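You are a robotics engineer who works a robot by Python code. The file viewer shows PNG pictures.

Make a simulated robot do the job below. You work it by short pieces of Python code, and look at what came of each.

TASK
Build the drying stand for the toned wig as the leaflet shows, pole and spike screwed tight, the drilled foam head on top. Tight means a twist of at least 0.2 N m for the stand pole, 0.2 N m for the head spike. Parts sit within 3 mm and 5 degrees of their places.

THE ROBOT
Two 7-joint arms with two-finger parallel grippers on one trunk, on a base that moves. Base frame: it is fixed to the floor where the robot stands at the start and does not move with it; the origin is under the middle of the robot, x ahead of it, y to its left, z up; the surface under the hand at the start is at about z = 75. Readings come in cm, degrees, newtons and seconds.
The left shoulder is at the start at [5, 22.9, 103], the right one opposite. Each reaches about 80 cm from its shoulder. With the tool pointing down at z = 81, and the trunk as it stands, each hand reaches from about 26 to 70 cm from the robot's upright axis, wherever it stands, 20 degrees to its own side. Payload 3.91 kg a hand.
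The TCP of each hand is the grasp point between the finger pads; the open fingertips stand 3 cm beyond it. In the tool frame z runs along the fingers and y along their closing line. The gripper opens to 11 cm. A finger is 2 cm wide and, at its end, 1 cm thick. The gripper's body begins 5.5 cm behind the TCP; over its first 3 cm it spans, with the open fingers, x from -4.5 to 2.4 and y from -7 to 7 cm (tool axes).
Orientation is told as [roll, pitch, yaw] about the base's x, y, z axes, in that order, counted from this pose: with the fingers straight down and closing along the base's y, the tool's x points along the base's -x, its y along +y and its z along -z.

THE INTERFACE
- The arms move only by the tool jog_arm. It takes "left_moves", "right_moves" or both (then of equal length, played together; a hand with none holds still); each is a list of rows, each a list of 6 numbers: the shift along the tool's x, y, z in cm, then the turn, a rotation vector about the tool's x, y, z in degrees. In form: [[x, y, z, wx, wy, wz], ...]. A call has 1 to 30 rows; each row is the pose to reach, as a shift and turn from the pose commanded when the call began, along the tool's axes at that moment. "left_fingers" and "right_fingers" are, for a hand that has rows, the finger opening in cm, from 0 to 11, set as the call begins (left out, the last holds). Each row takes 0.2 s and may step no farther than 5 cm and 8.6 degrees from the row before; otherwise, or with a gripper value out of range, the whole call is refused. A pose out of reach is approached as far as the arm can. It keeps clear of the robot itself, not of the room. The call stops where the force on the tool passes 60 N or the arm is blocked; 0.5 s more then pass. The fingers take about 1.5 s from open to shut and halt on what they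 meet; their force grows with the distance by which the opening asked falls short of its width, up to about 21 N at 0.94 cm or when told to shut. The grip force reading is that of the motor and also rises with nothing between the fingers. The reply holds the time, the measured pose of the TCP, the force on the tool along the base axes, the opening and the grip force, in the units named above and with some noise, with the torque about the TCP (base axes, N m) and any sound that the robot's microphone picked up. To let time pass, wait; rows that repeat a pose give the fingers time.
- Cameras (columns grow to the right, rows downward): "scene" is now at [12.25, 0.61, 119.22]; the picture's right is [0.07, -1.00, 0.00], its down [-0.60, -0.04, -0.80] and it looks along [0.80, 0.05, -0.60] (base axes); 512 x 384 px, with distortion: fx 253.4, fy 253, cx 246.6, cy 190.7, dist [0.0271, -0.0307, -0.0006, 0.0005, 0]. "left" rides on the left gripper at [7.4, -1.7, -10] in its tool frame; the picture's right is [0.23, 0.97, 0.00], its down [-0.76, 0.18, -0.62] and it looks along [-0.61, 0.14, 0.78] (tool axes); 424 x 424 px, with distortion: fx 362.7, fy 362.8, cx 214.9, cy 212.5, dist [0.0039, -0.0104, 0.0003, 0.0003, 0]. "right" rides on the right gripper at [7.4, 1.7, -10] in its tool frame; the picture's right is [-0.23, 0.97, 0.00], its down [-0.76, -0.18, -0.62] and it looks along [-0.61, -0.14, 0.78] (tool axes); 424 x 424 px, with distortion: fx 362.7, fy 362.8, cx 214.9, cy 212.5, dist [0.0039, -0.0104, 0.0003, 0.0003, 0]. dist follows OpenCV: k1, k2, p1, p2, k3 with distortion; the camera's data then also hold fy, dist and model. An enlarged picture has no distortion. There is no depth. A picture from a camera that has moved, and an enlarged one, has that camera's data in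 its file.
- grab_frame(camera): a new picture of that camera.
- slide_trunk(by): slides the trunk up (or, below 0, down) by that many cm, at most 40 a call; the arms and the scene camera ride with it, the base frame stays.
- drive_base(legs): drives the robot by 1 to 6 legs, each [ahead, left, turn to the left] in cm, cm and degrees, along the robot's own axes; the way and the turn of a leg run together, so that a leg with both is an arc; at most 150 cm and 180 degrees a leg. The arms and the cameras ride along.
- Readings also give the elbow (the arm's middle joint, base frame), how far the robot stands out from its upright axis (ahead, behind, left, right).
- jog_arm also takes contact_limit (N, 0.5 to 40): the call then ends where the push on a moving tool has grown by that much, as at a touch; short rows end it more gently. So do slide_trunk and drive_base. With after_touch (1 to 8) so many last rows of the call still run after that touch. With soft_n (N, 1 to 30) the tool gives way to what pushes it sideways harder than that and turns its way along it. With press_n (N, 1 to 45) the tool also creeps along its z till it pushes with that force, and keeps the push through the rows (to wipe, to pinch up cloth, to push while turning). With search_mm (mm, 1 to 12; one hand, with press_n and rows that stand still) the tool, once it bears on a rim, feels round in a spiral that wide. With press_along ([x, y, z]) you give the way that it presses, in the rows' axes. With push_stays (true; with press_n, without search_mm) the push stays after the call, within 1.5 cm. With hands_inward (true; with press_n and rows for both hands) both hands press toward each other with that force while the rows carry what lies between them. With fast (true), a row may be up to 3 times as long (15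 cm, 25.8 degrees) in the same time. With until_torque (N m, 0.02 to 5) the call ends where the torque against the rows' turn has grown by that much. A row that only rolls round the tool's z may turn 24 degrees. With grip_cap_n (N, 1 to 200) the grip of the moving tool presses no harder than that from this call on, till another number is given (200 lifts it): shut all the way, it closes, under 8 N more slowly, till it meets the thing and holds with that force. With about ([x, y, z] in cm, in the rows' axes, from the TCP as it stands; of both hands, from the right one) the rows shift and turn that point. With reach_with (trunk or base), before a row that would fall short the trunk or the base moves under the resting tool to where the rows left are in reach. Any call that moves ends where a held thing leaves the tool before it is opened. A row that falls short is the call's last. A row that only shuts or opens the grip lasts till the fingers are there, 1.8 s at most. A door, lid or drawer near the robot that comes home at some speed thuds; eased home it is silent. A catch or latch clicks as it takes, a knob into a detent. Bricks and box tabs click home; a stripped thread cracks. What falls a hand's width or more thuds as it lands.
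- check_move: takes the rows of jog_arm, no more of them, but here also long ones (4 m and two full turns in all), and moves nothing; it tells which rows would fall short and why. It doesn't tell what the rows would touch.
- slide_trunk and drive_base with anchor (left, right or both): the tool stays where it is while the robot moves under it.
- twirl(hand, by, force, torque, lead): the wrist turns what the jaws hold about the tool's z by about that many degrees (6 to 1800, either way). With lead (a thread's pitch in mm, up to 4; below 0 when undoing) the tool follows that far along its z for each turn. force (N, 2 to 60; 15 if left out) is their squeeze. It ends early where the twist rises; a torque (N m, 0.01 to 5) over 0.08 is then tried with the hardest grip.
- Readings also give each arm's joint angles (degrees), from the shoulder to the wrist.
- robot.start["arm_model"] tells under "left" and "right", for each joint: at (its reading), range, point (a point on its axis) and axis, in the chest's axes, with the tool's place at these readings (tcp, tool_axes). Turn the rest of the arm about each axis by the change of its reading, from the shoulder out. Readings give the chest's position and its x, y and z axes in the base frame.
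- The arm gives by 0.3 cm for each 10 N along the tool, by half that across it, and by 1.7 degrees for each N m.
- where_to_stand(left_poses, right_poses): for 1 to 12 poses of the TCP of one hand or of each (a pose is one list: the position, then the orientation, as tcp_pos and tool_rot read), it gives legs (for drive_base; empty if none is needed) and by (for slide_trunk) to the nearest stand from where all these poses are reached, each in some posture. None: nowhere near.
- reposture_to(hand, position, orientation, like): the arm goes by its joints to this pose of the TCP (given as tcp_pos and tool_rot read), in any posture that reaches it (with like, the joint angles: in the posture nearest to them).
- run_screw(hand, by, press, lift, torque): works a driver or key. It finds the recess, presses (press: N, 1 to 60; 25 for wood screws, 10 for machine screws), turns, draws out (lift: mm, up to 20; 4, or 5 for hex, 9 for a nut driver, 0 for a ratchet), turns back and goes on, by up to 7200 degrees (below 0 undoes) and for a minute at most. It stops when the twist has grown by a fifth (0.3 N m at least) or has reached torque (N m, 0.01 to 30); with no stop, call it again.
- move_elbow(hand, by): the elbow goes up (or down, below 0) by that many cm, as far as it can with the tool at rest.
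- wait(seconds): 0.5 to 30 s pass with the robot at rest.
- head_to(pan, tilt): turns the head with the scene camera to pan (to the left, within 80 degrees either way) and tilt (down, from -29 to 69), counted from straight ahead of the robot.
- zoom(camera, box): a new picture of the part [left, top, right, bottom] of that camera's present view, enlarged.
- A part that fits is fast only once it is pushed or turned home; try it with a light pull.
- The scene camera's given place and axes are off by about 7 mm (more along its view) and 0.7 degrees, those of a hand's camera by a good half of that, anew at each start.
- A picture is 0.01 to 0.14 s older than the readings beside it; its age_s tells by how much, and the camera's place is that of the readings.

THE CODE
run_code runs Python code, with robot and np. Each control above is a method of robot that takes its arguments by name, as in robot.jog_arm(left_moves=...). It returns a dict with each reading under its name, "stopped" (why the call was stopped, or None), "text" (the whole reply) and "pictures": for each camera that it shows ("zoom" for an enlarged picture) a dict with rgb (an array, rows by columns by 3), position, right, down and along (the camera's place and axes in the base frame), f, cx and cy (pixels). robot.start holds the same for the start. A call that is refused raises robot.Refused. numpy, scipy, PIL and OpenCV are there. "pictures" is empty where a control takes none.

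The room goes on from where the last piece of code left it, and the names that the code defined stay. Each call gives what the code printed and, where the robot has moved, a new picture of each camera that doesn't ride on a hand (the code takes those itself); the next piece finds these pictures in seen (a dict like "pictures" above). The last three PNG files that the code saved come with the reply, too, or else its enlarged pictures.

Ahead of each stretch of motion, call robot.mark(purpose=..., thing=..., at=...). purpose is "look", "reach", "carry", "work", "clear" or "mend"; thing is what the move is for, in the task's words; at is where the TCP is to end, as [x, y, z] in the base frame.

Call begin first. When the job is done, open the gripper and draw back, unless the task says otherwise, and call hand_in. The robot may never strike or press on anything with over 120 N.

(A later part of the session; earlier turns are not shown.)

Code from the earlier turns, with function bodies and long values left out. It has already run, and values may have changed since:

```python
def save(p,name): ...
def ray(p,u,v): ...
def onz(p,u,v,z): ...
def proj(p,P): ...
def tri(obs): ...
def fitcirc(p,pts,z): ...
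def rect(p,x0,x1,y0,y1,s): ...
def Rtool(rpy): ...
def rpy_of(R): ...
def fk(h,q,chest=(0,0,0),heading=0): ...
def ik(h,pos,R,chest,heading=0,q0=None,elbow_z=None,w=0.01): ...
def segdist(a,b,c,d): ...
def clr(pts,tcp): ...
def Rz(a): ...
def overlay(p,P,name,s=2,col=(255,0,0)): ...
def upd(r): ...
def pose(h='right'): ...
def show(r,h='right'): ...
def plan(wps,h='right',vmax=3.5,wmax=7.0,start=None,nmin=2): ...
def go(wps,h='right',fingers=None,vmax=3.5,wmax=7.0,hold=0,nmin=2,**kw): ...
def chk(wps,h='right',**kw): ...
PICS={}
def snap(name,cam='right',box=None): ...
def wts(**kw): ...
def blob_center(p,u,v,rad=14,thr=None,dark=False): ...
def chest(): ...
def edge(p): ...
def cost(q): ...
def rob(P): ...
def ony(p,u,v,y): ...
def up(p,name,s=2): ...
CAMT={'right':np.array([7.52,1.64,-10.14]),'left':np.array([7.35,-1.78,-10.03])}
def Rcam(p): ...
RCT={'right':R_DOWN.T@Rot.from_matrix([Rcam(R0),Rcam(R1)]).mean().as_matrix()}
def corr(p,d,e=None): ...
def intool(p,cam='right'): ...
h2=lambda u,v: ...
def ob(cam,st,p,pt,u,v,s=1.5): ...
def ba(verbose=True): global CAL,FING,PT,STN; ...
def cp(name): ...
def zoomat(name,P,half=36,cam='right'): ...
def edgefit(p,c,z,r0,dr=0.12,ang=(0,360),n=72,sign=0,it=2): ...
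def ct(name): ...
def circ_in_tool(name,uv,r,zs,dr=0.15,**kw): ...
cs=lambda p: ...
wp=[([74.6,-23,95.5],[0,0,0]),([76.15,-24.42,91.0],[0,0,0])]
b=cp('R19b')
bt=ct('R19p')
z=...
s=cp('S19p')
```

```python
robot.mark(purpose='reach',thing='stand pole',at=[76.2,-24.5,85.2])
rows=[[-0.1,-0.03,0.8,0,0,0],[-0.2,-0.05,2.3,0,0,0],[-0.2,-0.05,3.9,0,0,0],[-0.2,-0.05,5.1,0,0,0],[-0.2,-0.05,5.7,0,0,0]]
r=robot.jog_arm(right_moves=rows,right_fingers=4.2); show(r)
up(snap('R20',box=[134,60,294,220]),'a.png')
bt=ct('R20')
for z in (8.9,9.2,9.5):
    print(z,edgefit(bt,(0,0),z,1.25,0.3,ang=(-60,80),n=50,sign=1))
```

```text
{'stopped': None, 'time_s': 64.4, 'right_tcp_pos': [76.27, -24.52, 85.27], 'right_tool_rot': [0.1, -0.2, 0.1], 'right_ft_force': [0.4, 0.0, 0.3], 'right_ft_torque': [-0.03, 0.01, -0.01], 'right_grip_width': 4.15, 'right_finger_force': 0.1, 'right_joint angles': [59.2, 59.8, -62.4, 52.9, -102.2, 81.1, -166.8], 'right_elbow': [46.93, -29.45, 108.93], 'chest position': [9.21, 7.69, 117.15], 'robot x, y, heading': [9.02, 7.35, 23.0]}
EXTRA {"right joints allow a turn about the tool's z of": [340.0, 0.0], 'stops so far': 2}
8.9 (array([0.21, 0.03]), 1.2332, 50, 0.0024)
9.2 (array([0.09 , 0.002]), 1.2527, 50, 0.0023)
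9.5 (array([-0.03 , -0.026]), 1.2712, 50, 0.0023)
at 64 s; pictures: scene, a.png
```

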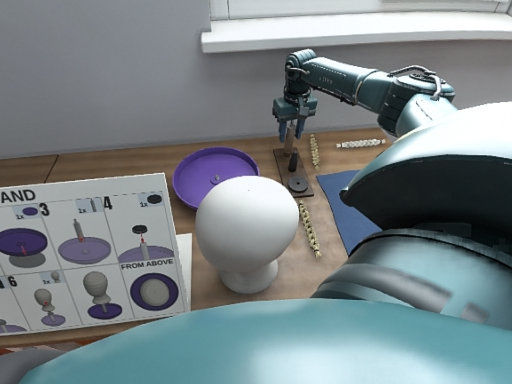

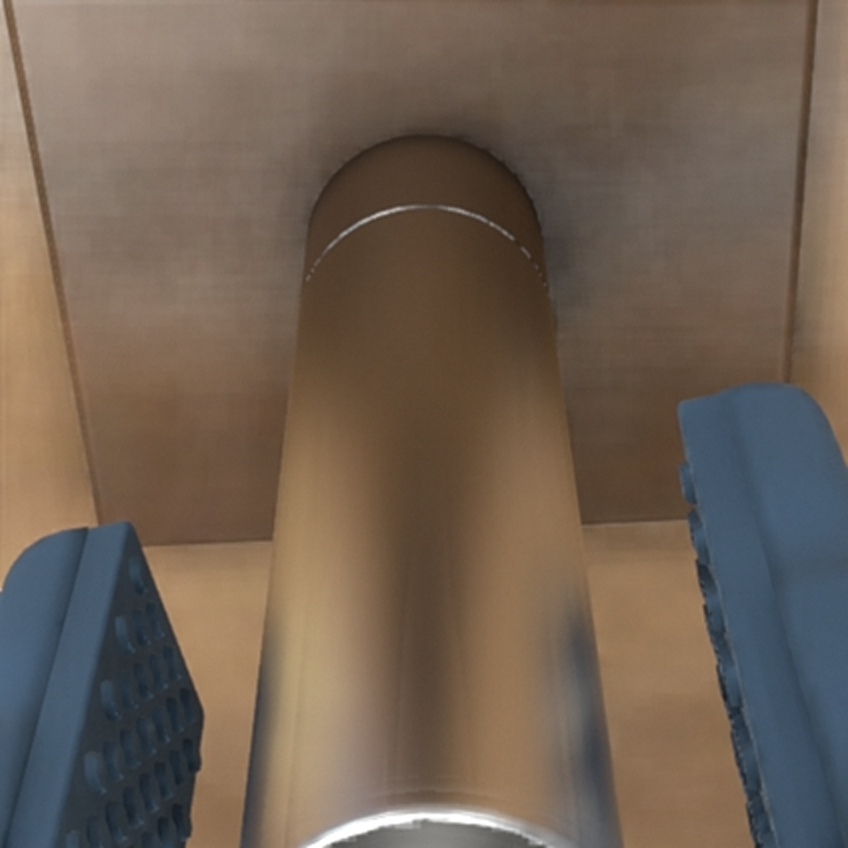

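```python
r=robot.jog_arm(right_moves=[[0.09,0,0,0,0,0]]*3,right_fingers=0); show(r)
robot.mark(purpose='carry',thing='stand pole',at=[69.9,0,89.2])
r=robot.jog_arm(right_moves=[[0,0,-z,0,0,0] for z in (0.3,0.8,1.3,1.8,2.3,2.8,3.3)],contact_limit=8); show(r)
up(snap('R21',box=[134,60,294,220]),'a.png'); up(snap('S21p','scene',[250,100,340,200]),'b.png')
bt=ct('R21')
for z in (8.9,9.2,9.5):
    print(z,edgefit(bt,(0,0),z,1.25,0.3,ang=(-60,80),n=50))
```

```text
{'stopped': None, 'time_s': 65.5, 'right_tcp_pos': [76.21, -24.55, 85.39], 'right_tool_rot': [0.2, -0.2, 0.2], 'right_ft_force': [0.3, 0.7, 0.3], 'right_ft_torque': [0.0, -0.04, 0.01], 'right_grip_width': 2.46, 'right_finger_force': 20.5, 'right_joint angles': [59.1, 59.9, -62.4, 53.0, -102.1, 81.0, -166.9], 'right_elbow': [46.82, -29.33, 109.2], 'chest position': [9.22, 7.7, 117.15], 'robot x, y, heading': [9.02, 7.35, 23.0]}
EXTRA {'left_mean force': [0.09, 0.07, -0.15], 'right_mean force': [0.06, 0.32, 0.27], "right joints allow a turn about the tool's z of": [340.0, 0.0], 'stops so far': 2}
{'stopped': None, 'time_s': 67.3, 'right_tcp_pos': [76.24, -24.55, 88.69], 'right_tool_rot': [0.1, -0.2, 0.2], 'right_ft_force': [-0.5, -0.4, -1.9], 'right_ft_torque': [0.01, -0.01, 0.0], 'right_grip_width': 2.46, 'right_finger_force': 20.9, 'right_joint angles': [62.0, 62.0, -61.8, 56.5, -102.3, 85.2, -165.4], 'right_elbow': [46.52, -30.08, 110.45], 'chest position': [9.22, 7.69, 117.15], 'robot x, y, heading': [9.02, 7.35, 23.0]}
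EXTRA {"right joints allow a turn about the tool's z of": [340.0, 0.0], 'stops so far': 2}
8.9 (array([0.224, 0.024]), 1.2182, 50, 0.0018)
9.2 (array([ 0.105, -0.004]), 1.2365, 50, 0.0015)
9.5 (array([-0.016, -0.033]), 1.2567, 50, 0.0015)
at 67 s; pictures: scene, a.png, b.png
```

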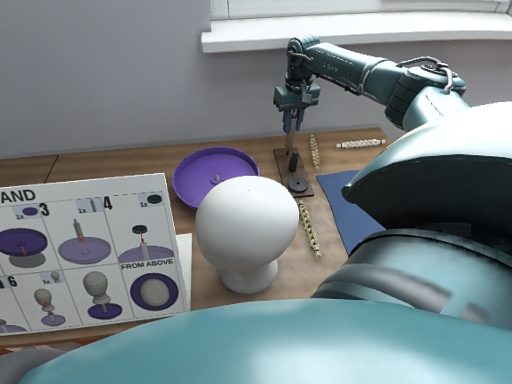

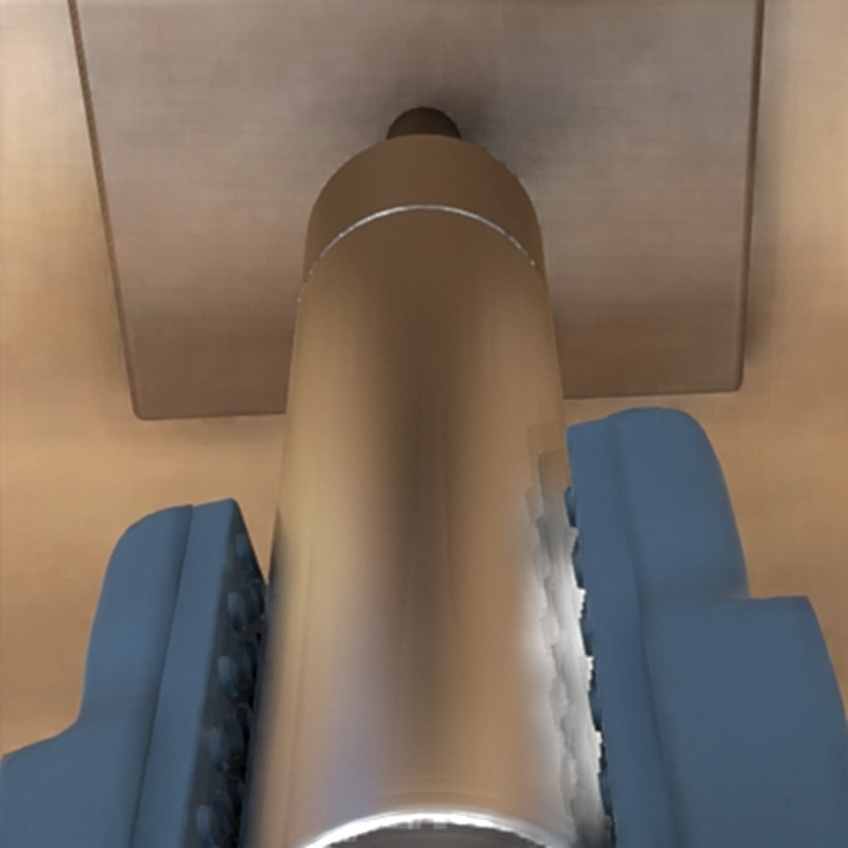

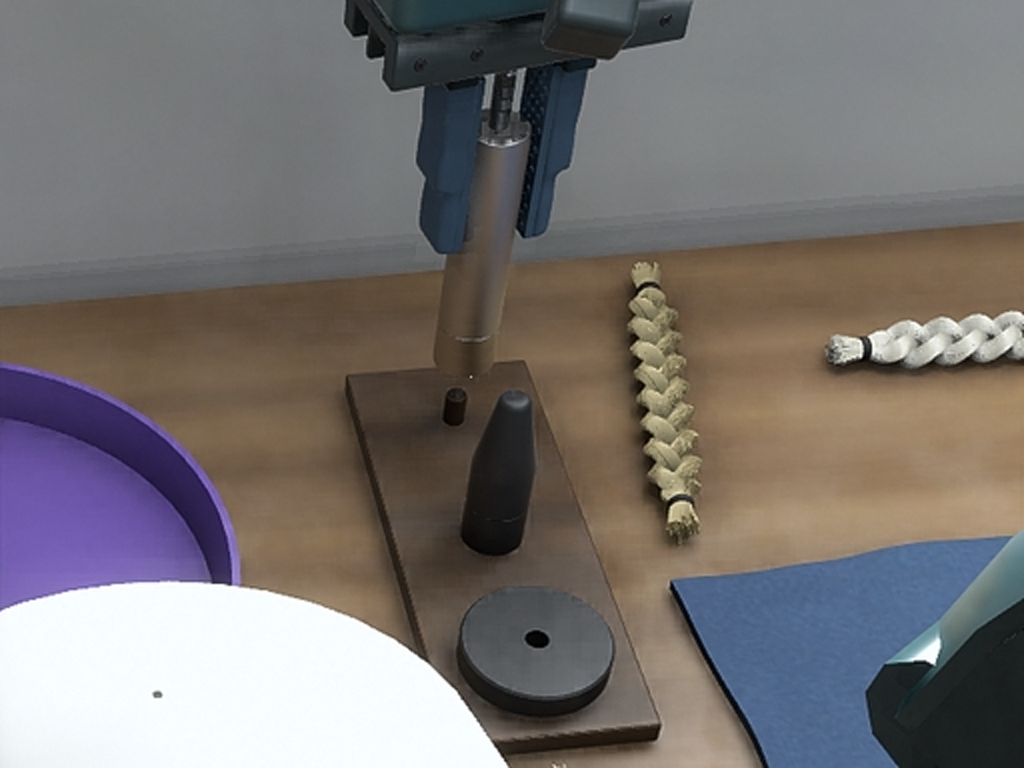

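```python
S=PT['stud']
wp=[([75.6,-20,92.5],[0,0,0]),([72,-7,93.8],[0,0,0]),([S[0]+0.07,S[1],92.9],[0,0,0])]
chk(wp)
go(wp,hold=2)
p=snap('R22',box=[170,40,260,130]); up(p,'a.png'); print(p['position']-pose()[1]@CAMT['right'])
up(snap('S22','scene',[170,100,270,200]),'b.png')
```

```text
10 every row is in reach
{'stopped': None, 'time_s': 69.9, 'right_tcp_pos': [69.81, 0.05, 92.56], 'right_tool_rot': [-0.3, 0.5, -0.2], 'right_ft_force': [-0.8, -0.4, -1.0], 'right_ft_torque': [0.01, 0.0, 0.0], 'right_grip_width': 2.46, 'right_finger_force': 20.9, 'right_joint angles': [67.0, 46.5, -64.4, 81.4, -106.7, 96.2, -126.2], 'right_elbow': [50.55, -22.8, 108.97], 'chest position': [9.23, 7.69, 117.15], 'robot x, y, heading': [9.02, 7.35, 23.0]}
EXTRA {'left_mean force': [-0.14, 0.13, 0.05], 'right_mean force': [0.01, 0.19, -1.46], "right joints allow a turn about the tool's z of": [310.0, -40.0], 'stops so far': 2}
[69.745 -0.049 92.583]
at 70 s; pictures: scene, a.png, b.png
```

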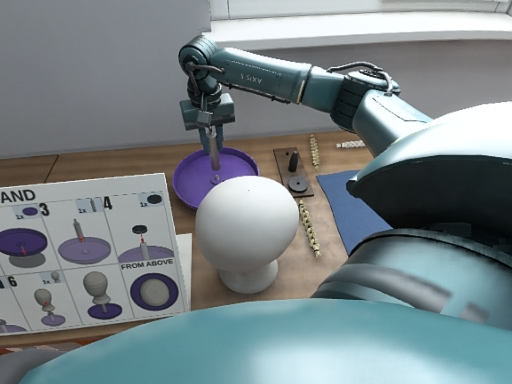

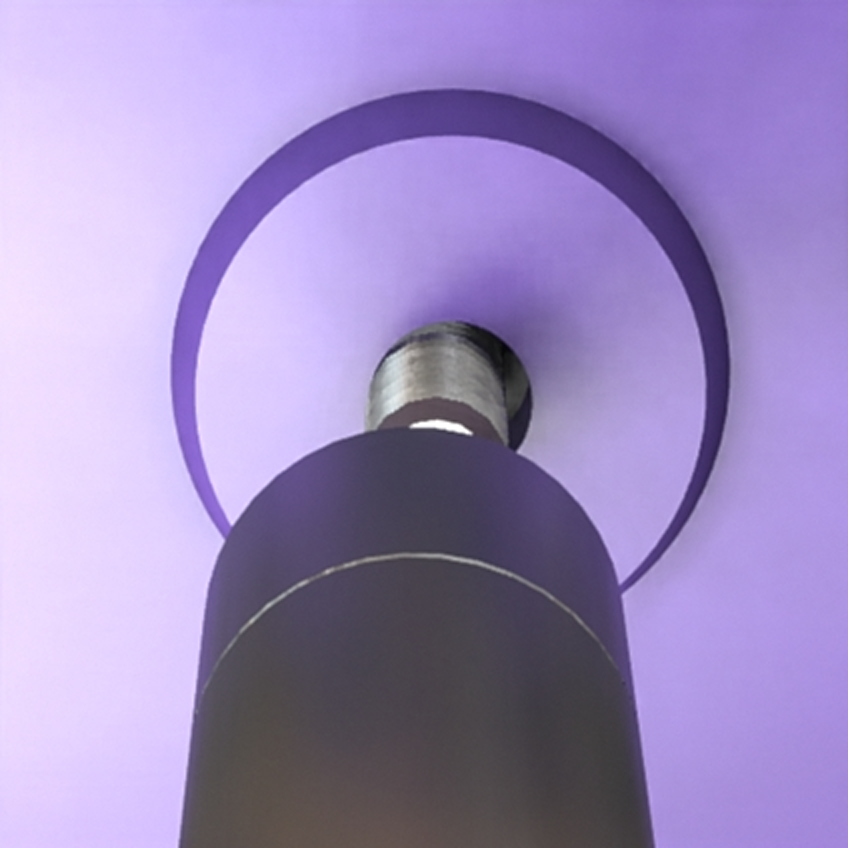

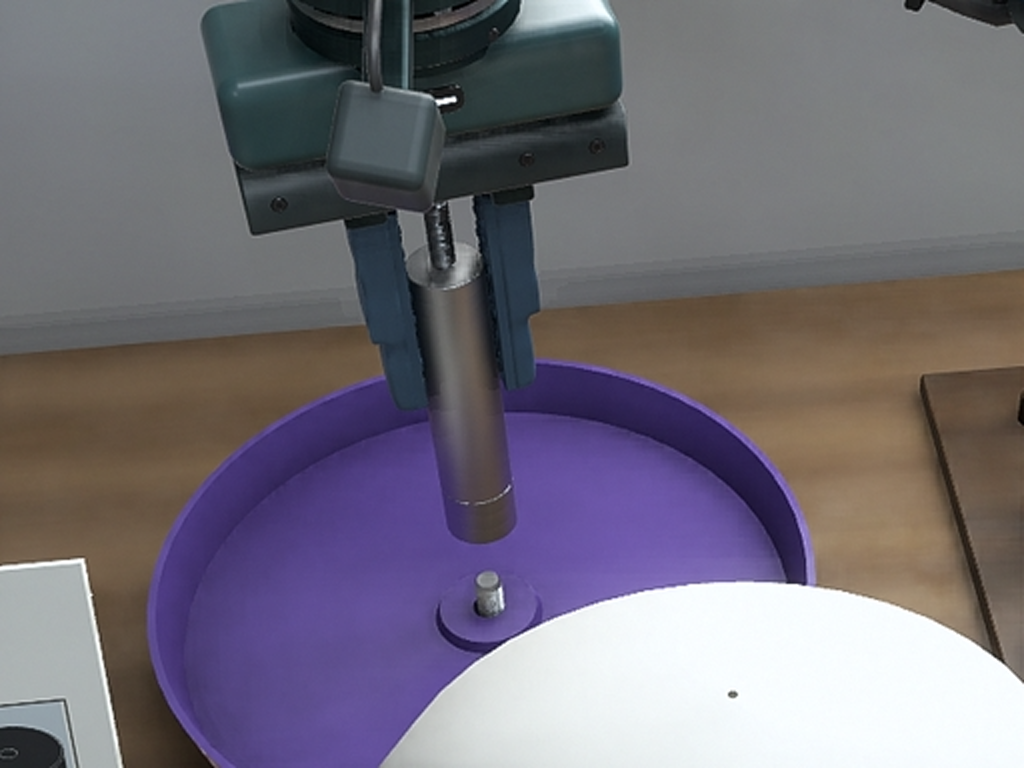

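```python
b=cp('R17s'); 
for z in (78.2,78.45,78.7):
    print('boss17',z,edgefit(b,onz(b,*h2(433,349),z),z,1.8,0.08,ang=(90,270),n=60,sign=-1))
c=(212.8,209); print('stud17',onz(b,*c,80.0))
bt=ct('R22')
for z in (13.8,14.1,14.4):
    print('boss',z,edgefit(bt,onz(bt,*h2(451,385),z),z,1.8,0.08,ang=(-100,100),n=60,sign=-1))
for z in (8.9,9.2,9.5):
    print('pole',z,edgefit(bt,(0.1,0),z,1.25,0.2,ang=(-60,80),n=50,sign=1))
for z in (12.3,12.55,12.8):
    print('stud top near edge',onz(bt,*h2(440,420),z))
print(pose()[1].T@np.array([0,0,-1]), Rcam(PICS['R22'])@RCT['right'].T)
```

```text
boss17 78.2 (array([69.995,  0.052]), 1.8295, 60, 0.0019)
boss17 78.45 (array([69.91 ,  0.059]), 1.8124, 60, 0.0019)
boss17 78.7 (array([69.828,  0.066]), 1.7982, 60, 0.0021)
stud17 [69.867 -0.039 80.   ]
boss 13.8 (array([-0.163,  0.197]), 1.7895, 60, 0.0018)
boss 14.1 (array([-0.263,  0.177]), 1.8119, 60, 0.0014)
boss 14.4 (array([-0.363,  0.156]), 1.8334, 60, 0.0019)
pole 8.9 (array([0.21 , 0.025]), 1.2245, 50, 0.0011)
pole 9.2 (array([ 0.09 , -0.003]), 1.2439, 50, 0.0011)
pole 9.5 (array([-0.031, -0.032]), 1.2632, 50, 0.0011)
stud top near edge [ 0.253  0.213 12.3  ]
stud top near edge [ 0.169  0.195 12.55 ]
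stud top near edge [ 0.084  0.177 12.8  ]
[-0.009  0.005  1.   ] [[-1.     0.003 -0.005]
 [ 0.003  1.    -0.007]
 [ 0.005 -0.007 -1.   ]]
at 70 s; pictures: none, as the robot has not moved
```

```python
tgt=np.array([-0.27,0.11,2.95,-0.34,-0.4,0])
rows=[[float(x) for x in tgt*np.array([min(1,f*1.6)]*2+[f]+[min(1,f*1.6)]*3)] for f in (0.2,0.5,0.78,0.94,1,1)]
r=robot.jog_arm(right_moves=rows,about=[0.055,-0.01,9.29],contact_limit=4); show(r)
p=snap('R23',box=[170,50,260,140]); up(p,'a.png'); print(p['position']-pose()[1]@CAMT['right'],rpy_of(Rcam(p)@RCT['right'].T))
bt=ct('R23')
for z in (10.9,11.1,11.3):
    print('boss',z,edgefit(bt,(-0.04,0.1),z,1.81,0.15,ang=(-70,90),n=60,sign=-1))
up(snap('S23','scene',[190,140,246,196]),'b.png')
```

```text
{'stopped': None, 'time_s': 71.6, 'right_tcp_pos': [70.16, 0.16, 89.89], 'right_tool_rot': [0.0, -0.2, -0.2], 'right_ft_force': [-0.3, -0.1, -1.8], 'right_ft_torque': [0.03, -0.02, 0.01], 'right_grip_width': 2.46, 'right_finger_force': 20.8, 'right_joint angles': [64.7, 45.8, -65.3, 79.6, -108.3, 92.3, -127.0], 'right_elbow': [50.64, -22.59, 108.36], 'chest position': [9.23, 7.69, 117.15], 'robot x, y, heading': [9.02, 7.35, 23.0]}
EXTRA {"right joints allow a turn about the tool's z of": [310.0, -40.0], 'stops so far': 2}
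[70.03   0.184 89.846] [-0.058 -0.394 -0.236]
boss 10.9 (array([ 0.402, -0.02 ]), 1.7727, 60, 0.0009)
boss 11.1 (array([ 0.33 , -0.038]), 1.7906, 60, 0.0009)
boss 11.3 (array([ 0.26 , -0.056]), 1.8068, 60, 0.0009)
at 72 s; pictures: scene, a.png, b.png
```

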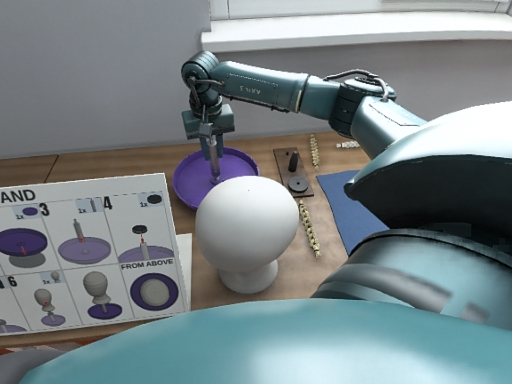

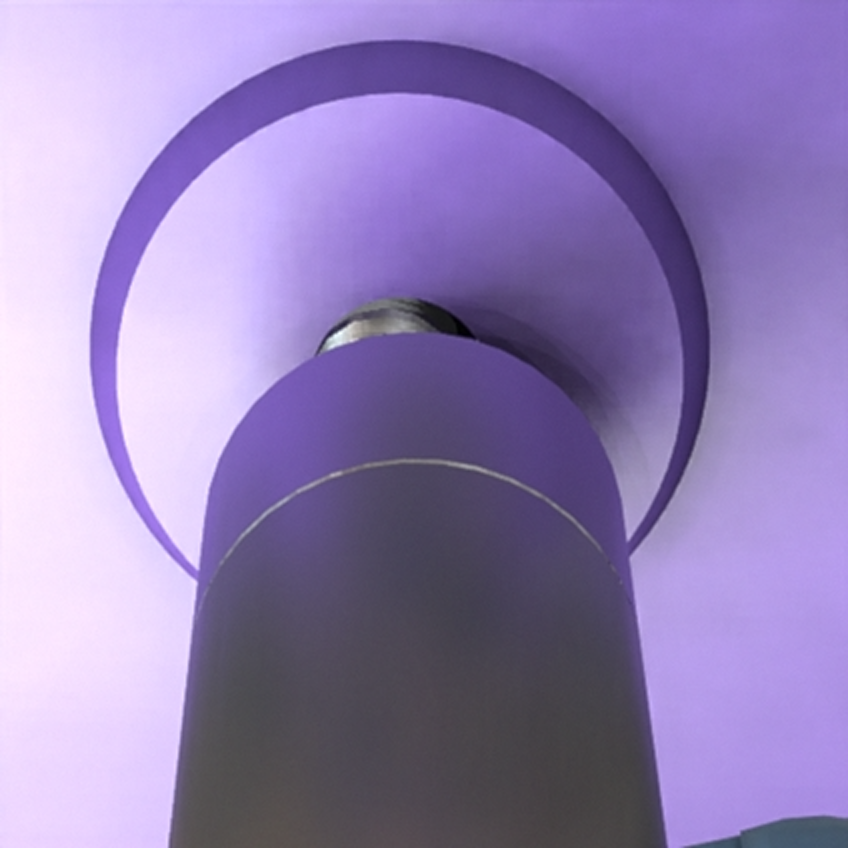

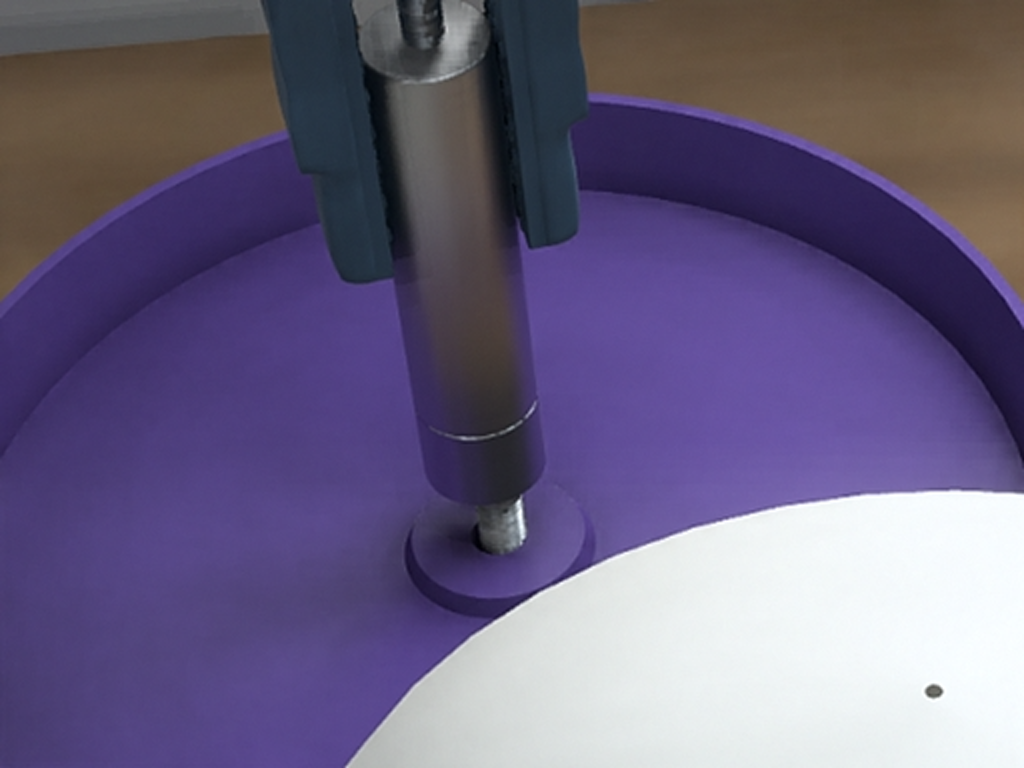

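```python
def boss_in_tool(name,guess,zs):
    bt=ct(name); out=[]
    for z in zs:
        c,rr,n_,res=edgefit(bt,guess,z,1.81,0.15,ang=(-70,90),n=60,sign=-1); out.append((c[0],c[1],z,rr,res))
    out=np.array(out); k=np.polyfit(out[:,3],out[:,:3],1); return k[0]*1.81+k[1],out[:,4]
r=robot.jog_arm(right_moves=[[0.12,-0.08,0.15,0,0,0],[0.2,-0.13,0.3,0,0,0],[0.2,-0.13,0.3,0,0,0]]); show(r)
p=snap('R24',box=[170,50,260,140]); up(p,'a.png'); print(p['position']-pose()[1]@CAMT['right'],rpy_of(Rcam(p)@RCT['right'].T))
print(boss_in_tool('R24',(0.1,0.05),(10.8,11.0,11.2)))
```

```text
{'stopped': None, 'time_s': 72.3, 'right_tcp_pos': [70.09, -0.02, 89.46], 'right_tool_rot': [0.1, -0.2, -0.2], 'right_ft_force': [0.2, -0.2, -2.1], 'right_ft_torque': [0.0, 0.02, -0.02], 'right_grip_width': 2.46, 'right_finger_force': 21.1, 'right_joint angles': [64.2, 46.1, -65.4, 80.1, -108.4, 91.9, -126.9], 'right_elbow': [50.47, -22.72, 107.97], 'chest position': [9.23, 7.69, 117.15], 'robot x, y, heading': [9.02, 7.35, 23.0]}
EXTRA {"right joints allow a turn about the tool's z of": [310.0, -40.0], 'stops so far': 2}
[70.02   0.041 89.563] [-0.128 -0.294 -0.271]
(array([ 0.077,  0.107, 10.977]), array([0.001, 0.001, 0.001]))
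at 72 s; pictures: scene, a.png
```

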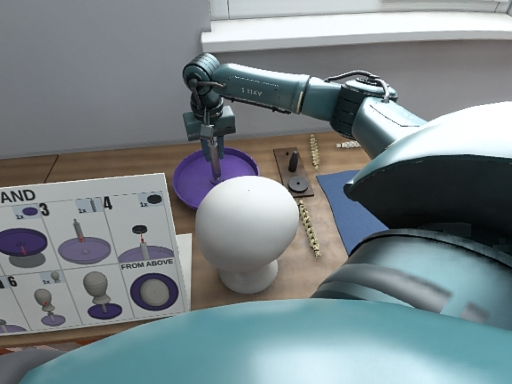

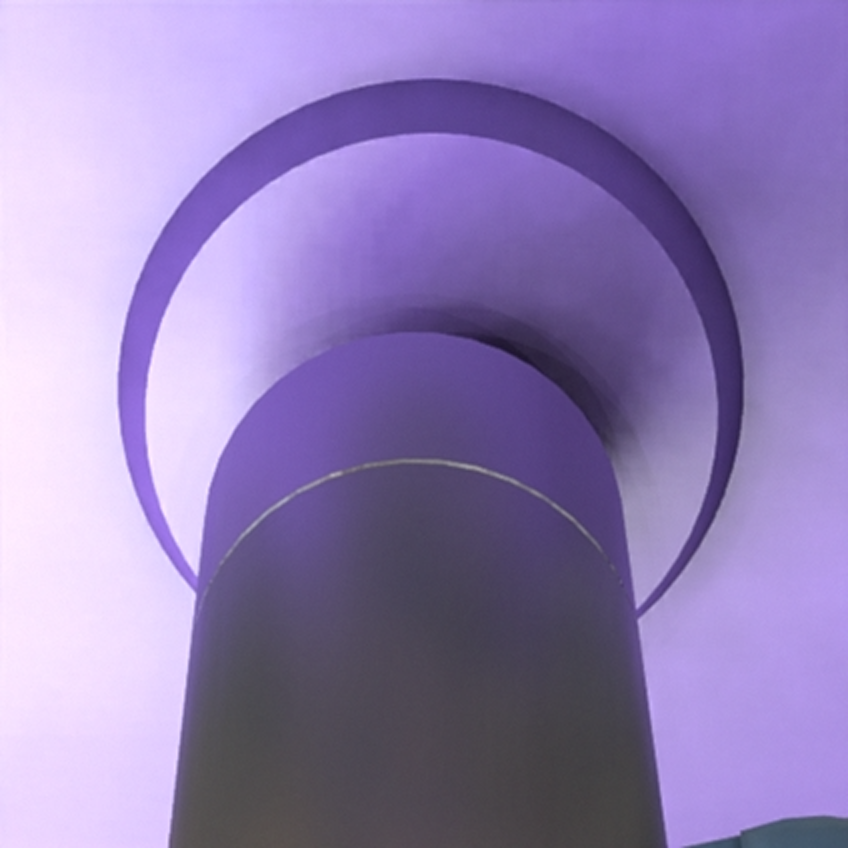

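```python
r=robot.jog_arm(right_moves=[[0.04,0,0,0,0,0]]*6,press_n=5); show(r)
p=snap('R25',box=[170,50,260,140]); up(p,'a.png')
print(boss_in_tool('R25',(0.1,0.1),(10.3,10.55,10.8)))
up(snap('S25','scene',[190,140,246,196]),'b.png')
```

```text
{'stopped': None, 'time_s': 73.7, 'right_tcp_pos': [69.98, -0.0, 88.64], 'right_tool_rot': [0.0, -0.2, -0.2], 'right_ft_force': [0.6, -0.6, 3.9], 'right_ft_torque': [-0.01, 0.06, -0.01], 'right_grip_width': 2.46, 'right_finger_force': 20.7, 'right_joint angles': [63.4, 45.8, -65.8, 79.4, -108.9, 90.7, -127.1], 'right_elbow': [50.17, -22.91, 107.57], 'chest position': [9.18, 7.69, 117.16], 'robot x, y, heading': [9.02, 7.35, 23.0]}
EXTRA {'left_mean force': [-0.08, -0.15, -0.25], 'right_mean force': [0.22, -0.01, -0.86], "right joints allow a turn about the tool's z of": [320.0, -40.0], 'stops so far': 2}
(array([-0.014,  0.075, 10.416]), array([0.001, 0.035, 0.035]))
at 74 s; pictures: scene, a.png, b.png
```

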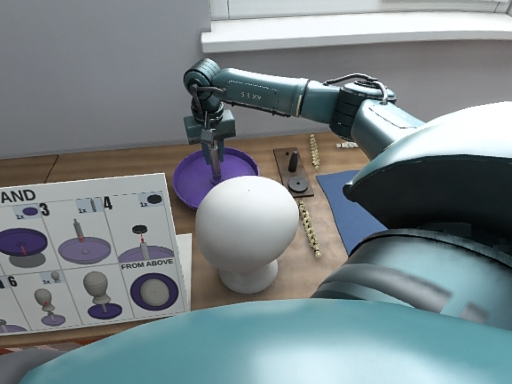

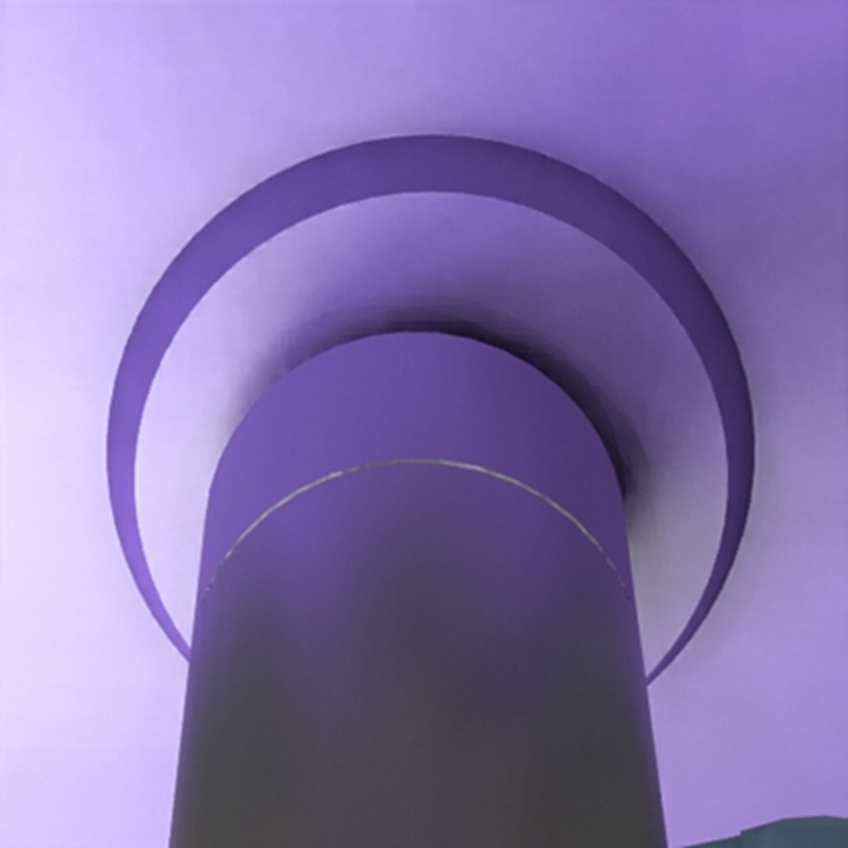

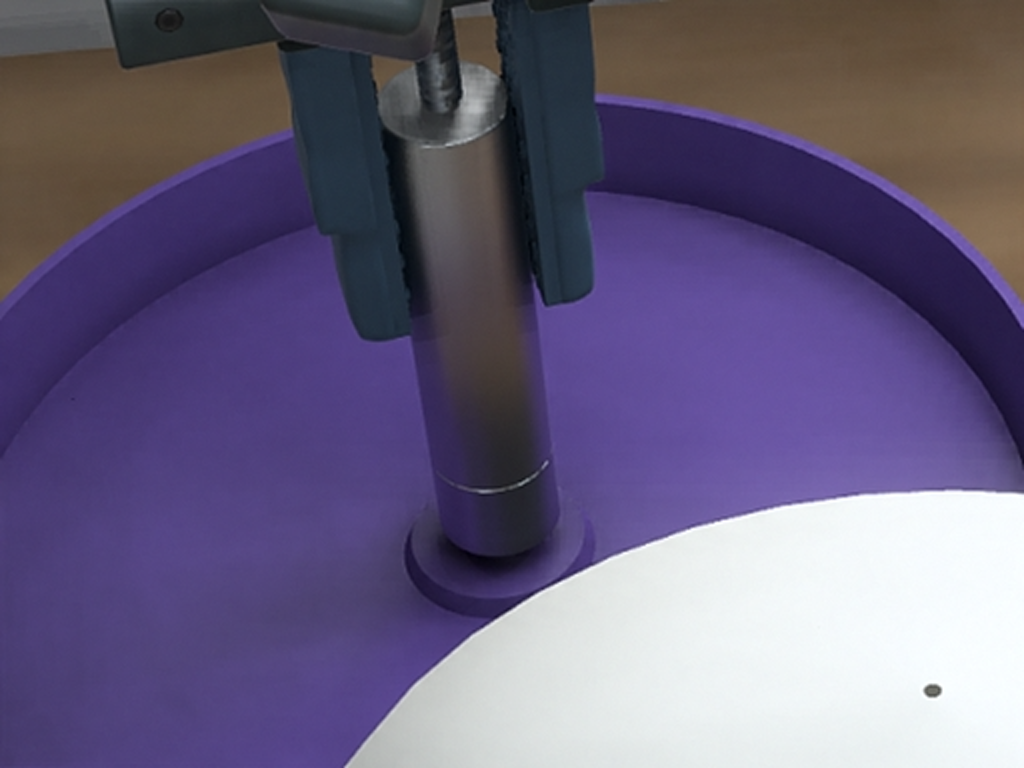

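```python
def boss2(name,guess,z0):
    bt=ct(name); out=[]
    for z in (z0-0.1,z0,z0+0.1):
        g=np.array(guess)+(z0-z)*np.array([0.36,0.09])
        c,rr,n_,res=edgefit(bt,g,z,1.81,0.08,ang=(-70,90),n=60,sign=-1); out.append((c[0],c[1],z,rr,res))
    out=np.array(out); k=np.polyfit(out[:,3],out[:,:3],1); return k[0]*1.81+k[1],out[:,4]
print(boss2('R25',(0.03,0.09),10.2))
robot.mark(purpose='work',thing='stand pole',at=[69.95,0,87.9])
angs=[5,15,30,50,72,94,116,138,160,182,204,226,248,266,278,284]
r=robot.jog_arm(right_moves=[[0,0,0,0,0,float(a)] for a in angs],press_n=5,until_torque=0.2); show(r)
p=snap('R26',box=[170,50,260,140]); up(p,'a.png')
up(snap('S26','scene',[190,140,246,196]),'b.png')
```

```text
(array([0.041, 0.093, 9.985]), array([0.001, 0.001, 0.001]))
{'stopped': None, 'time_s': 77.5, 'right_tcp_pos': [70.09, -0.03, 88.52], 'right_tool_rot': [0.0, 0.1, 75.5], 'right_ft_force': [0.3, 0.3, 4.9], 'right_ft_torque': [-0.25, 0.18, 0.06], 'right_grip_width': 2.46, 'right_finger_force': 21.1, 'right_joint angles': [48.0, 36.4, -37.2, 79.2, -128.0, 104.2, 149.6], 'right_elbow': [48.45, -19.54, 101.07], 'chest position': [9.18, 7.7, 117.16], 'robot x, y, heading': [9.02, 7.35, 23.0]}
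EXTRA {"right joints allow a turn about the tool's z of": [30.0, -330.0], 'stops so far': 2}
at 78 s; pictures: scene, a.png, b.png
```

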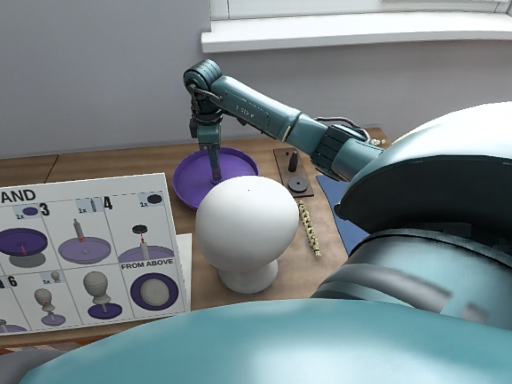

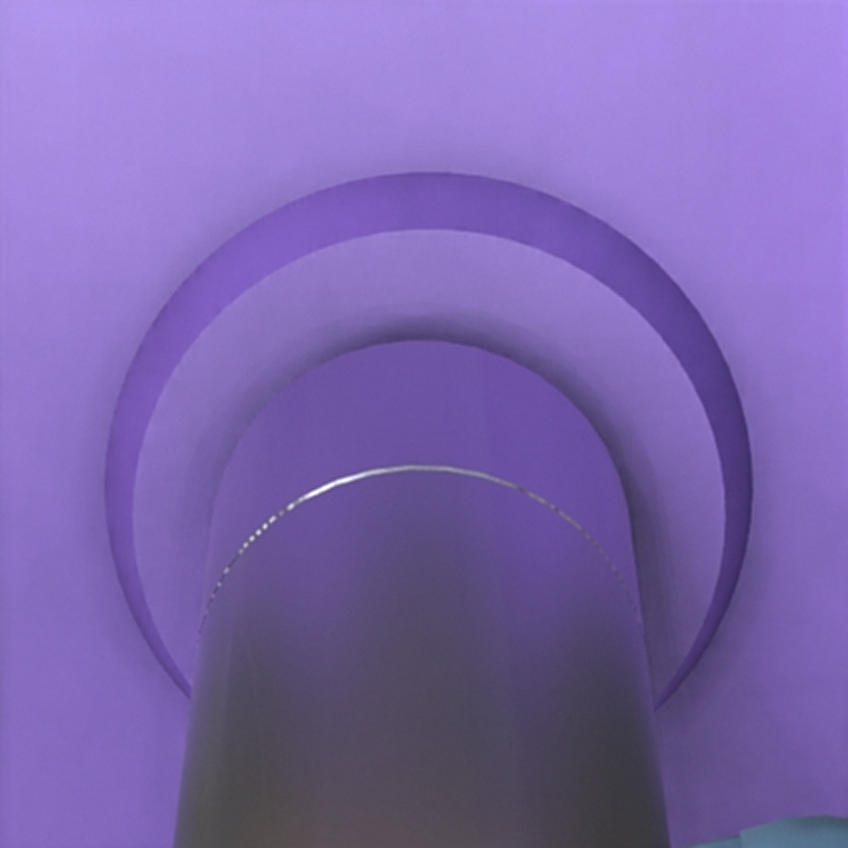

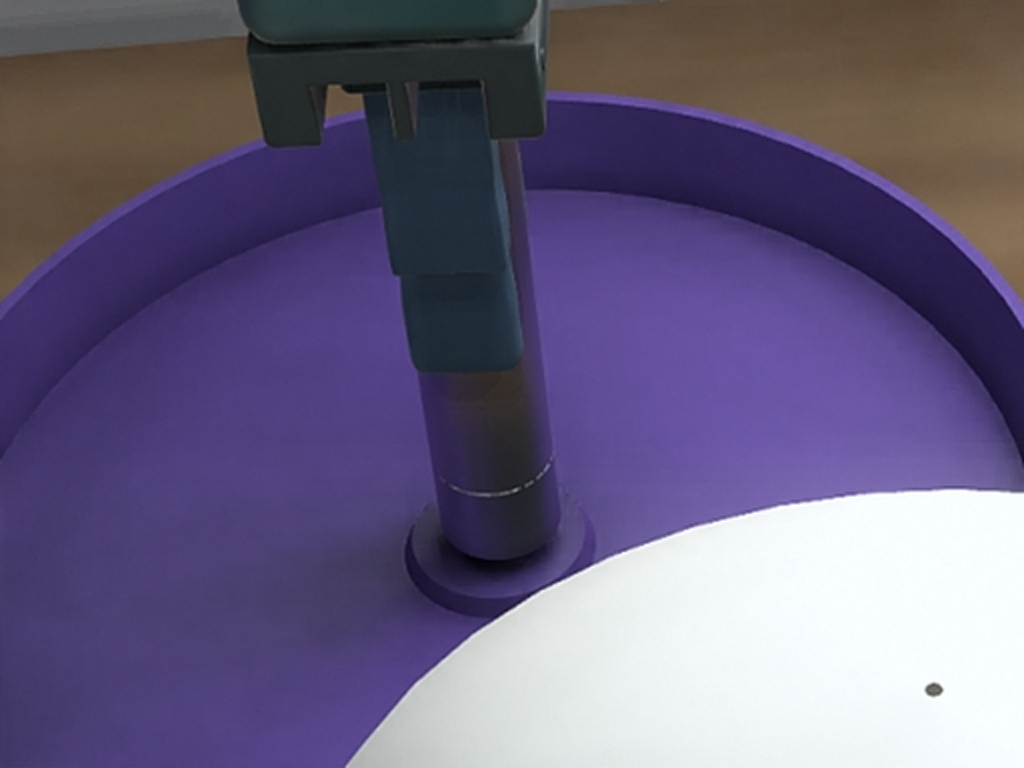

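```python
print(boss2('R26',(-0.1,0.05),10.0))
r=robot.jog_arm(right_moves=[[0,0,0,0,0,0]],right_fingers=3.4); show(r)
r=robot.move_elbow(hand='right',by=16); show(r)
p=snap('R27',box=[150,50,290,190]); up(p,'a.png')
bt=ct('R27')
for z in (9.1,9.3): print('pole',z,edgefit(bt,(0.05,0),z,1.25,0.2,ang=(-60,80),n=50,sign=1))
```

```text
(array([-0.127,  0.038,  9.871]), array([0.002, 0.001, 0.001]))
{'stopped': None, 'time_s': 78.9, 'right_tcp_pos': [70.09, -0.03, 88.52], 'right_tool_rot': [-0.1, 0.1, 75.3], 'right_ft_force': [-1.0, 0.5, -1.1], 'right_ft_torque': [0.03, -0.01, 0.01], 'right_grip_width': 3.43, 'right_finger_force': 0.0, 'right_joint angles': [48.0, 36.4, -37.2, 79.2, -128.0, 104.3, 149.8], 'right_elbow': [48.45, -19.54, 101.07], 'chest position': [9.21, 7.69, 117.15], 'robot x, y, heading': [9.02, 7.35, 23.0]}
EXTRA {'left_mean force': [-0.16, -0.23, 0.3], 'right_mean force': [0.09, 0.89, 0.36], "right joints allow a turn about the tool's z of": [30.0, -330.0], 'stops so far': 2}
{'stopped': None, 'time_s': 81.4, 'right_tcp_pos': [69.95, 0.08, 88.19], 'right_tool_rot': [-0.1, -0.3, 75.8], 'right_ft_force': [0.3, -0.1, -0.9], 'right_ft_torque': [0.02, -0.05, -0.02], 'right_grip_width': 3.43, 'right_finger_force': 0.0, 'right_joint angles': [90.3, 46.8, -109.1, 79.4, -86.2, 71.1, 159.1], 'right_elbow': [52.14, -22.4, 116.89], 'chest position': [9.19, 7.7, 117.15], 'robot x, y, heading': [9.03, 7.35, 23.0]}
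EXTRA {'stops so far': 2}
pole 9.1 (array([0.131, 0.028]), 1.3423, 50, 0.0155)
pole 9.3 (array([0.057, 0.017]), 1.3452, 50, 0.0157)
at 81 s; pictures: scene, a.png
```

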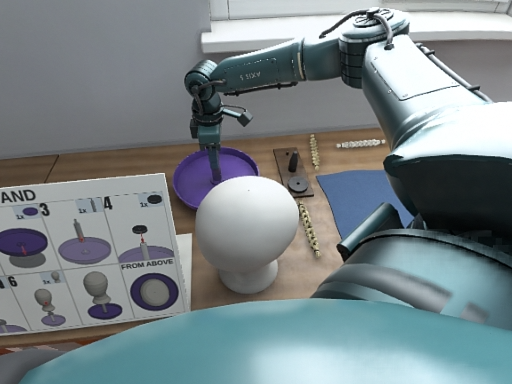

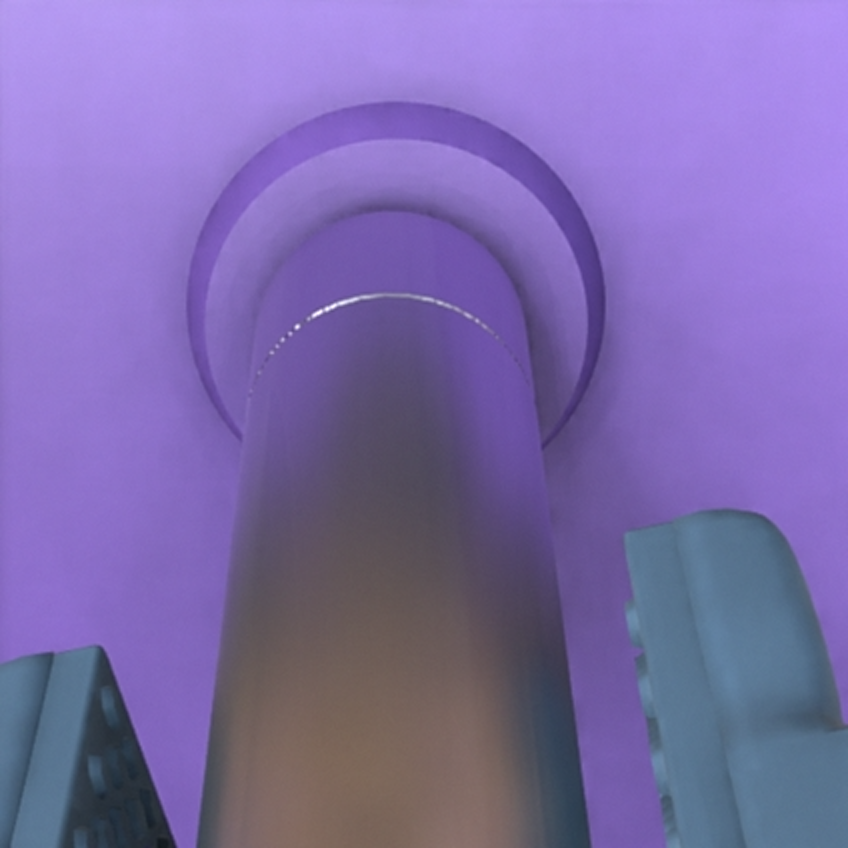

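```python
r=robot.twirl(hand='right',by=720,force=15,torque=0.3,lead=1.5); show(r)
p=snap('R28',box=[150,50,290,190]); up(p,'a.png')
up(snap('S28','scene',[190,140,246,196]),'b.png')
```

```text
{'stopped': None, 'time_s': 134.0, 'right_tcp_pos': [69.98, -0.01, 88.12], 'right_tool_rot': [0.0, 1.0, -104.7], 'right_ft_force': [-0.2, 0.0, -0.9], 'right_ft_torque': [-0.02, -0.02, 0.02], 'right_grip_width': 3.86, 'right_finger_force': 0.2, 'right_joint angles': [71.5, 48.1, -79.8, 79.6, -101.2, 83.3, -21.4], 'right_elbow': [50.66, -23.35, 110.51], 'chest position': [9.21, 7.69, 117.17], 'robot x, y, heading': [9.02, 7.35, 23.0]}
EXTRA {'left_mean force': [-0.04, 0.01, -0.17], 'right_mean force': [0.09, 0.08, -0.08], 'stops so far': 2, 'fingers rolled': 720.0, 'strokes': 6}
at 134 s; pictures: scene, a.png, b.png
```

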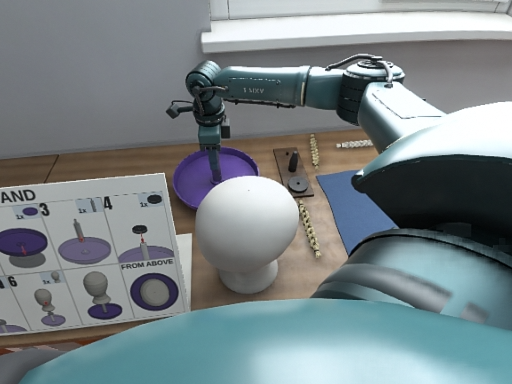

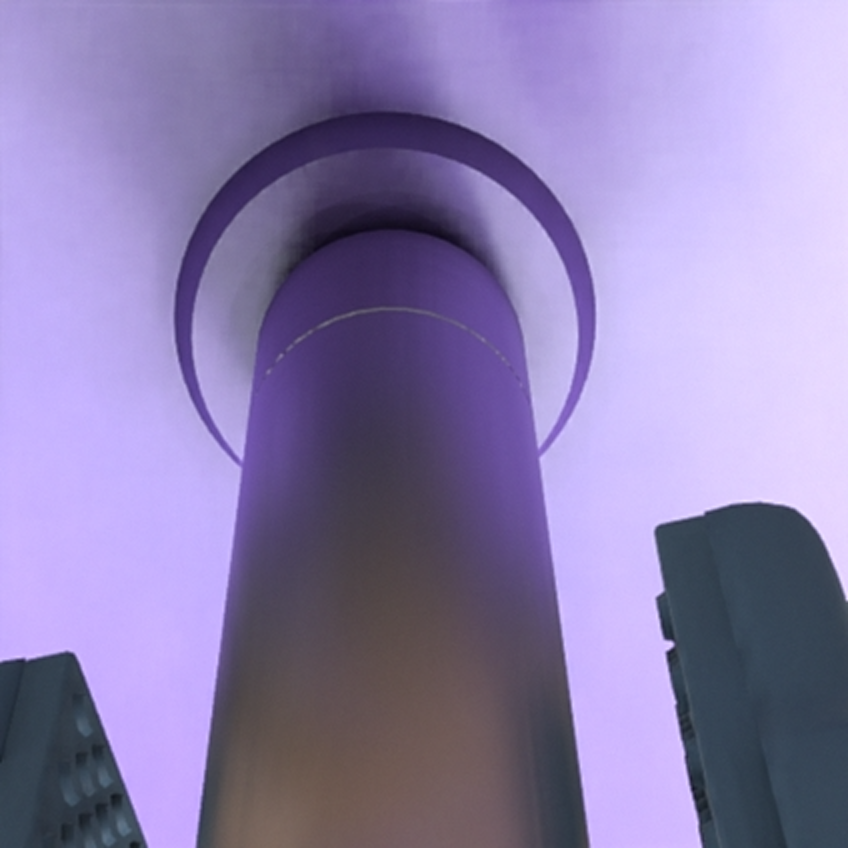

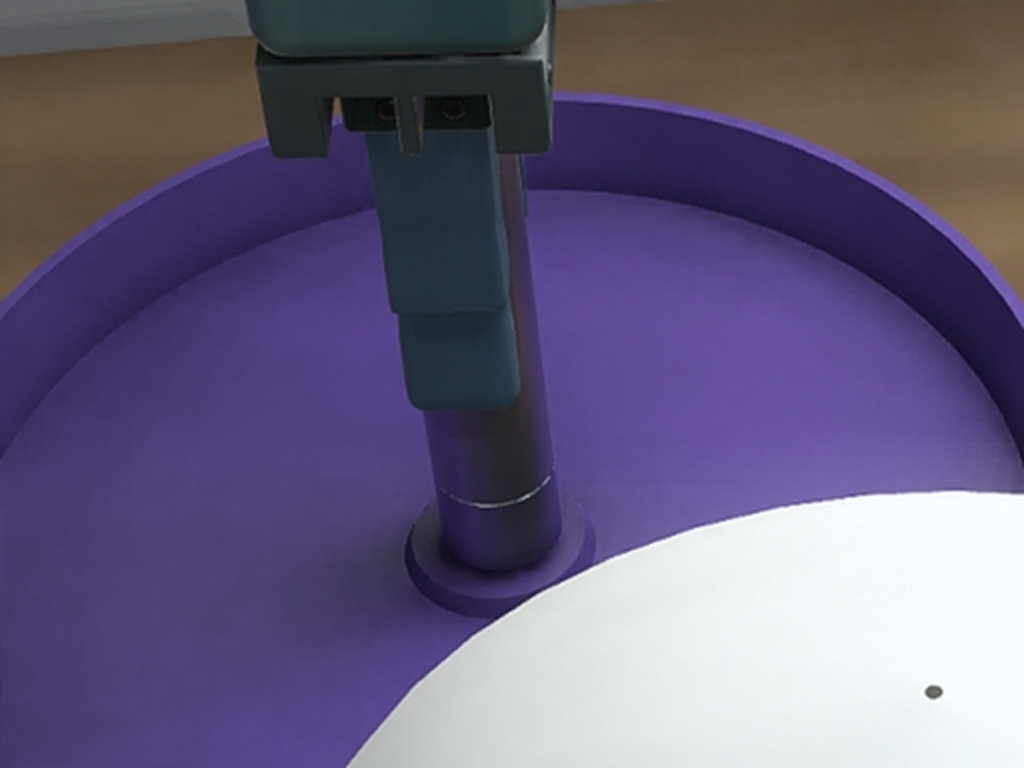

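```python
go([([69.95,-0.03,88.1],[0,0.2,-104.7])],nmin=2)
r=robot.twirl(hand='right',by=1000,force=15,torque=0.3,lead=1.5); show(r)
p=snap('R29',box=[150,50,290,190]); up(p,'a.png')
up(snap('S29','scene',[190,140,246,196]),'b.png')
```

```text
{'stopped': None, 'time_s': 134.8, 'right_tcp_pos': [69.84, -0.06, 88.16], 'right_tool_rot': [0.2, 0.3, -104.6], 'right_ft_force': [-0.2, -0.1, 0.6], 'right_ft_torque': [-0.02, -0.04, 0.0], 'right_grip_width': 3.86, 'right_finger_force': 0.0, 'right_joint angles': [71.7, 47.9, -80.0, 79.6, -101.3, 83.7, -21.2], 'right_elbow': [50.87, -23.27, 110.44], 'chest position': [9.21, 7.69, 117.17], 'robot x, y, heading': [9.02, 7.35, 23.0]}
EXTRA {"right joints allow a turn about the tool's z of": [190.0, -150.0], 'stops so far': 2}
{'stopped': 'the twist at the wrist rose to the torque asked for', 'time_s': 180.7, 'right_tcp_pos': [70.06, -0.1, 87.8], 'right_tool_rot': [0.0, 0.5, 175.6], 'right_ft_force': [0.0, -1.1, 0.3], 'right_ft_torque': [0.04, 0.01, 0.04], 'right_grip_width': 3.86, 'right_finger_force': 0.1, 'right_joint angles': [63.8, 46.1, -67.6, 79.6, -108.5, 89.2, 57.4], 'right_elbow': [50.29, -22.7, 108.0], 'chest position': [9.21, 7.69, 117.17], 'robot x, y, heading': [9.02, 7.35, 23.0]}
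EXTRA {'left_mean force': [0.08, -0.23, -0.02], 'right_mean force': [0.2, 0.06, -0.16], 'stops so far': 2, 'fingers rolled': 611.0, 'strokes': 6}
at 181 s; pictures: scene, a.png, b.png
```

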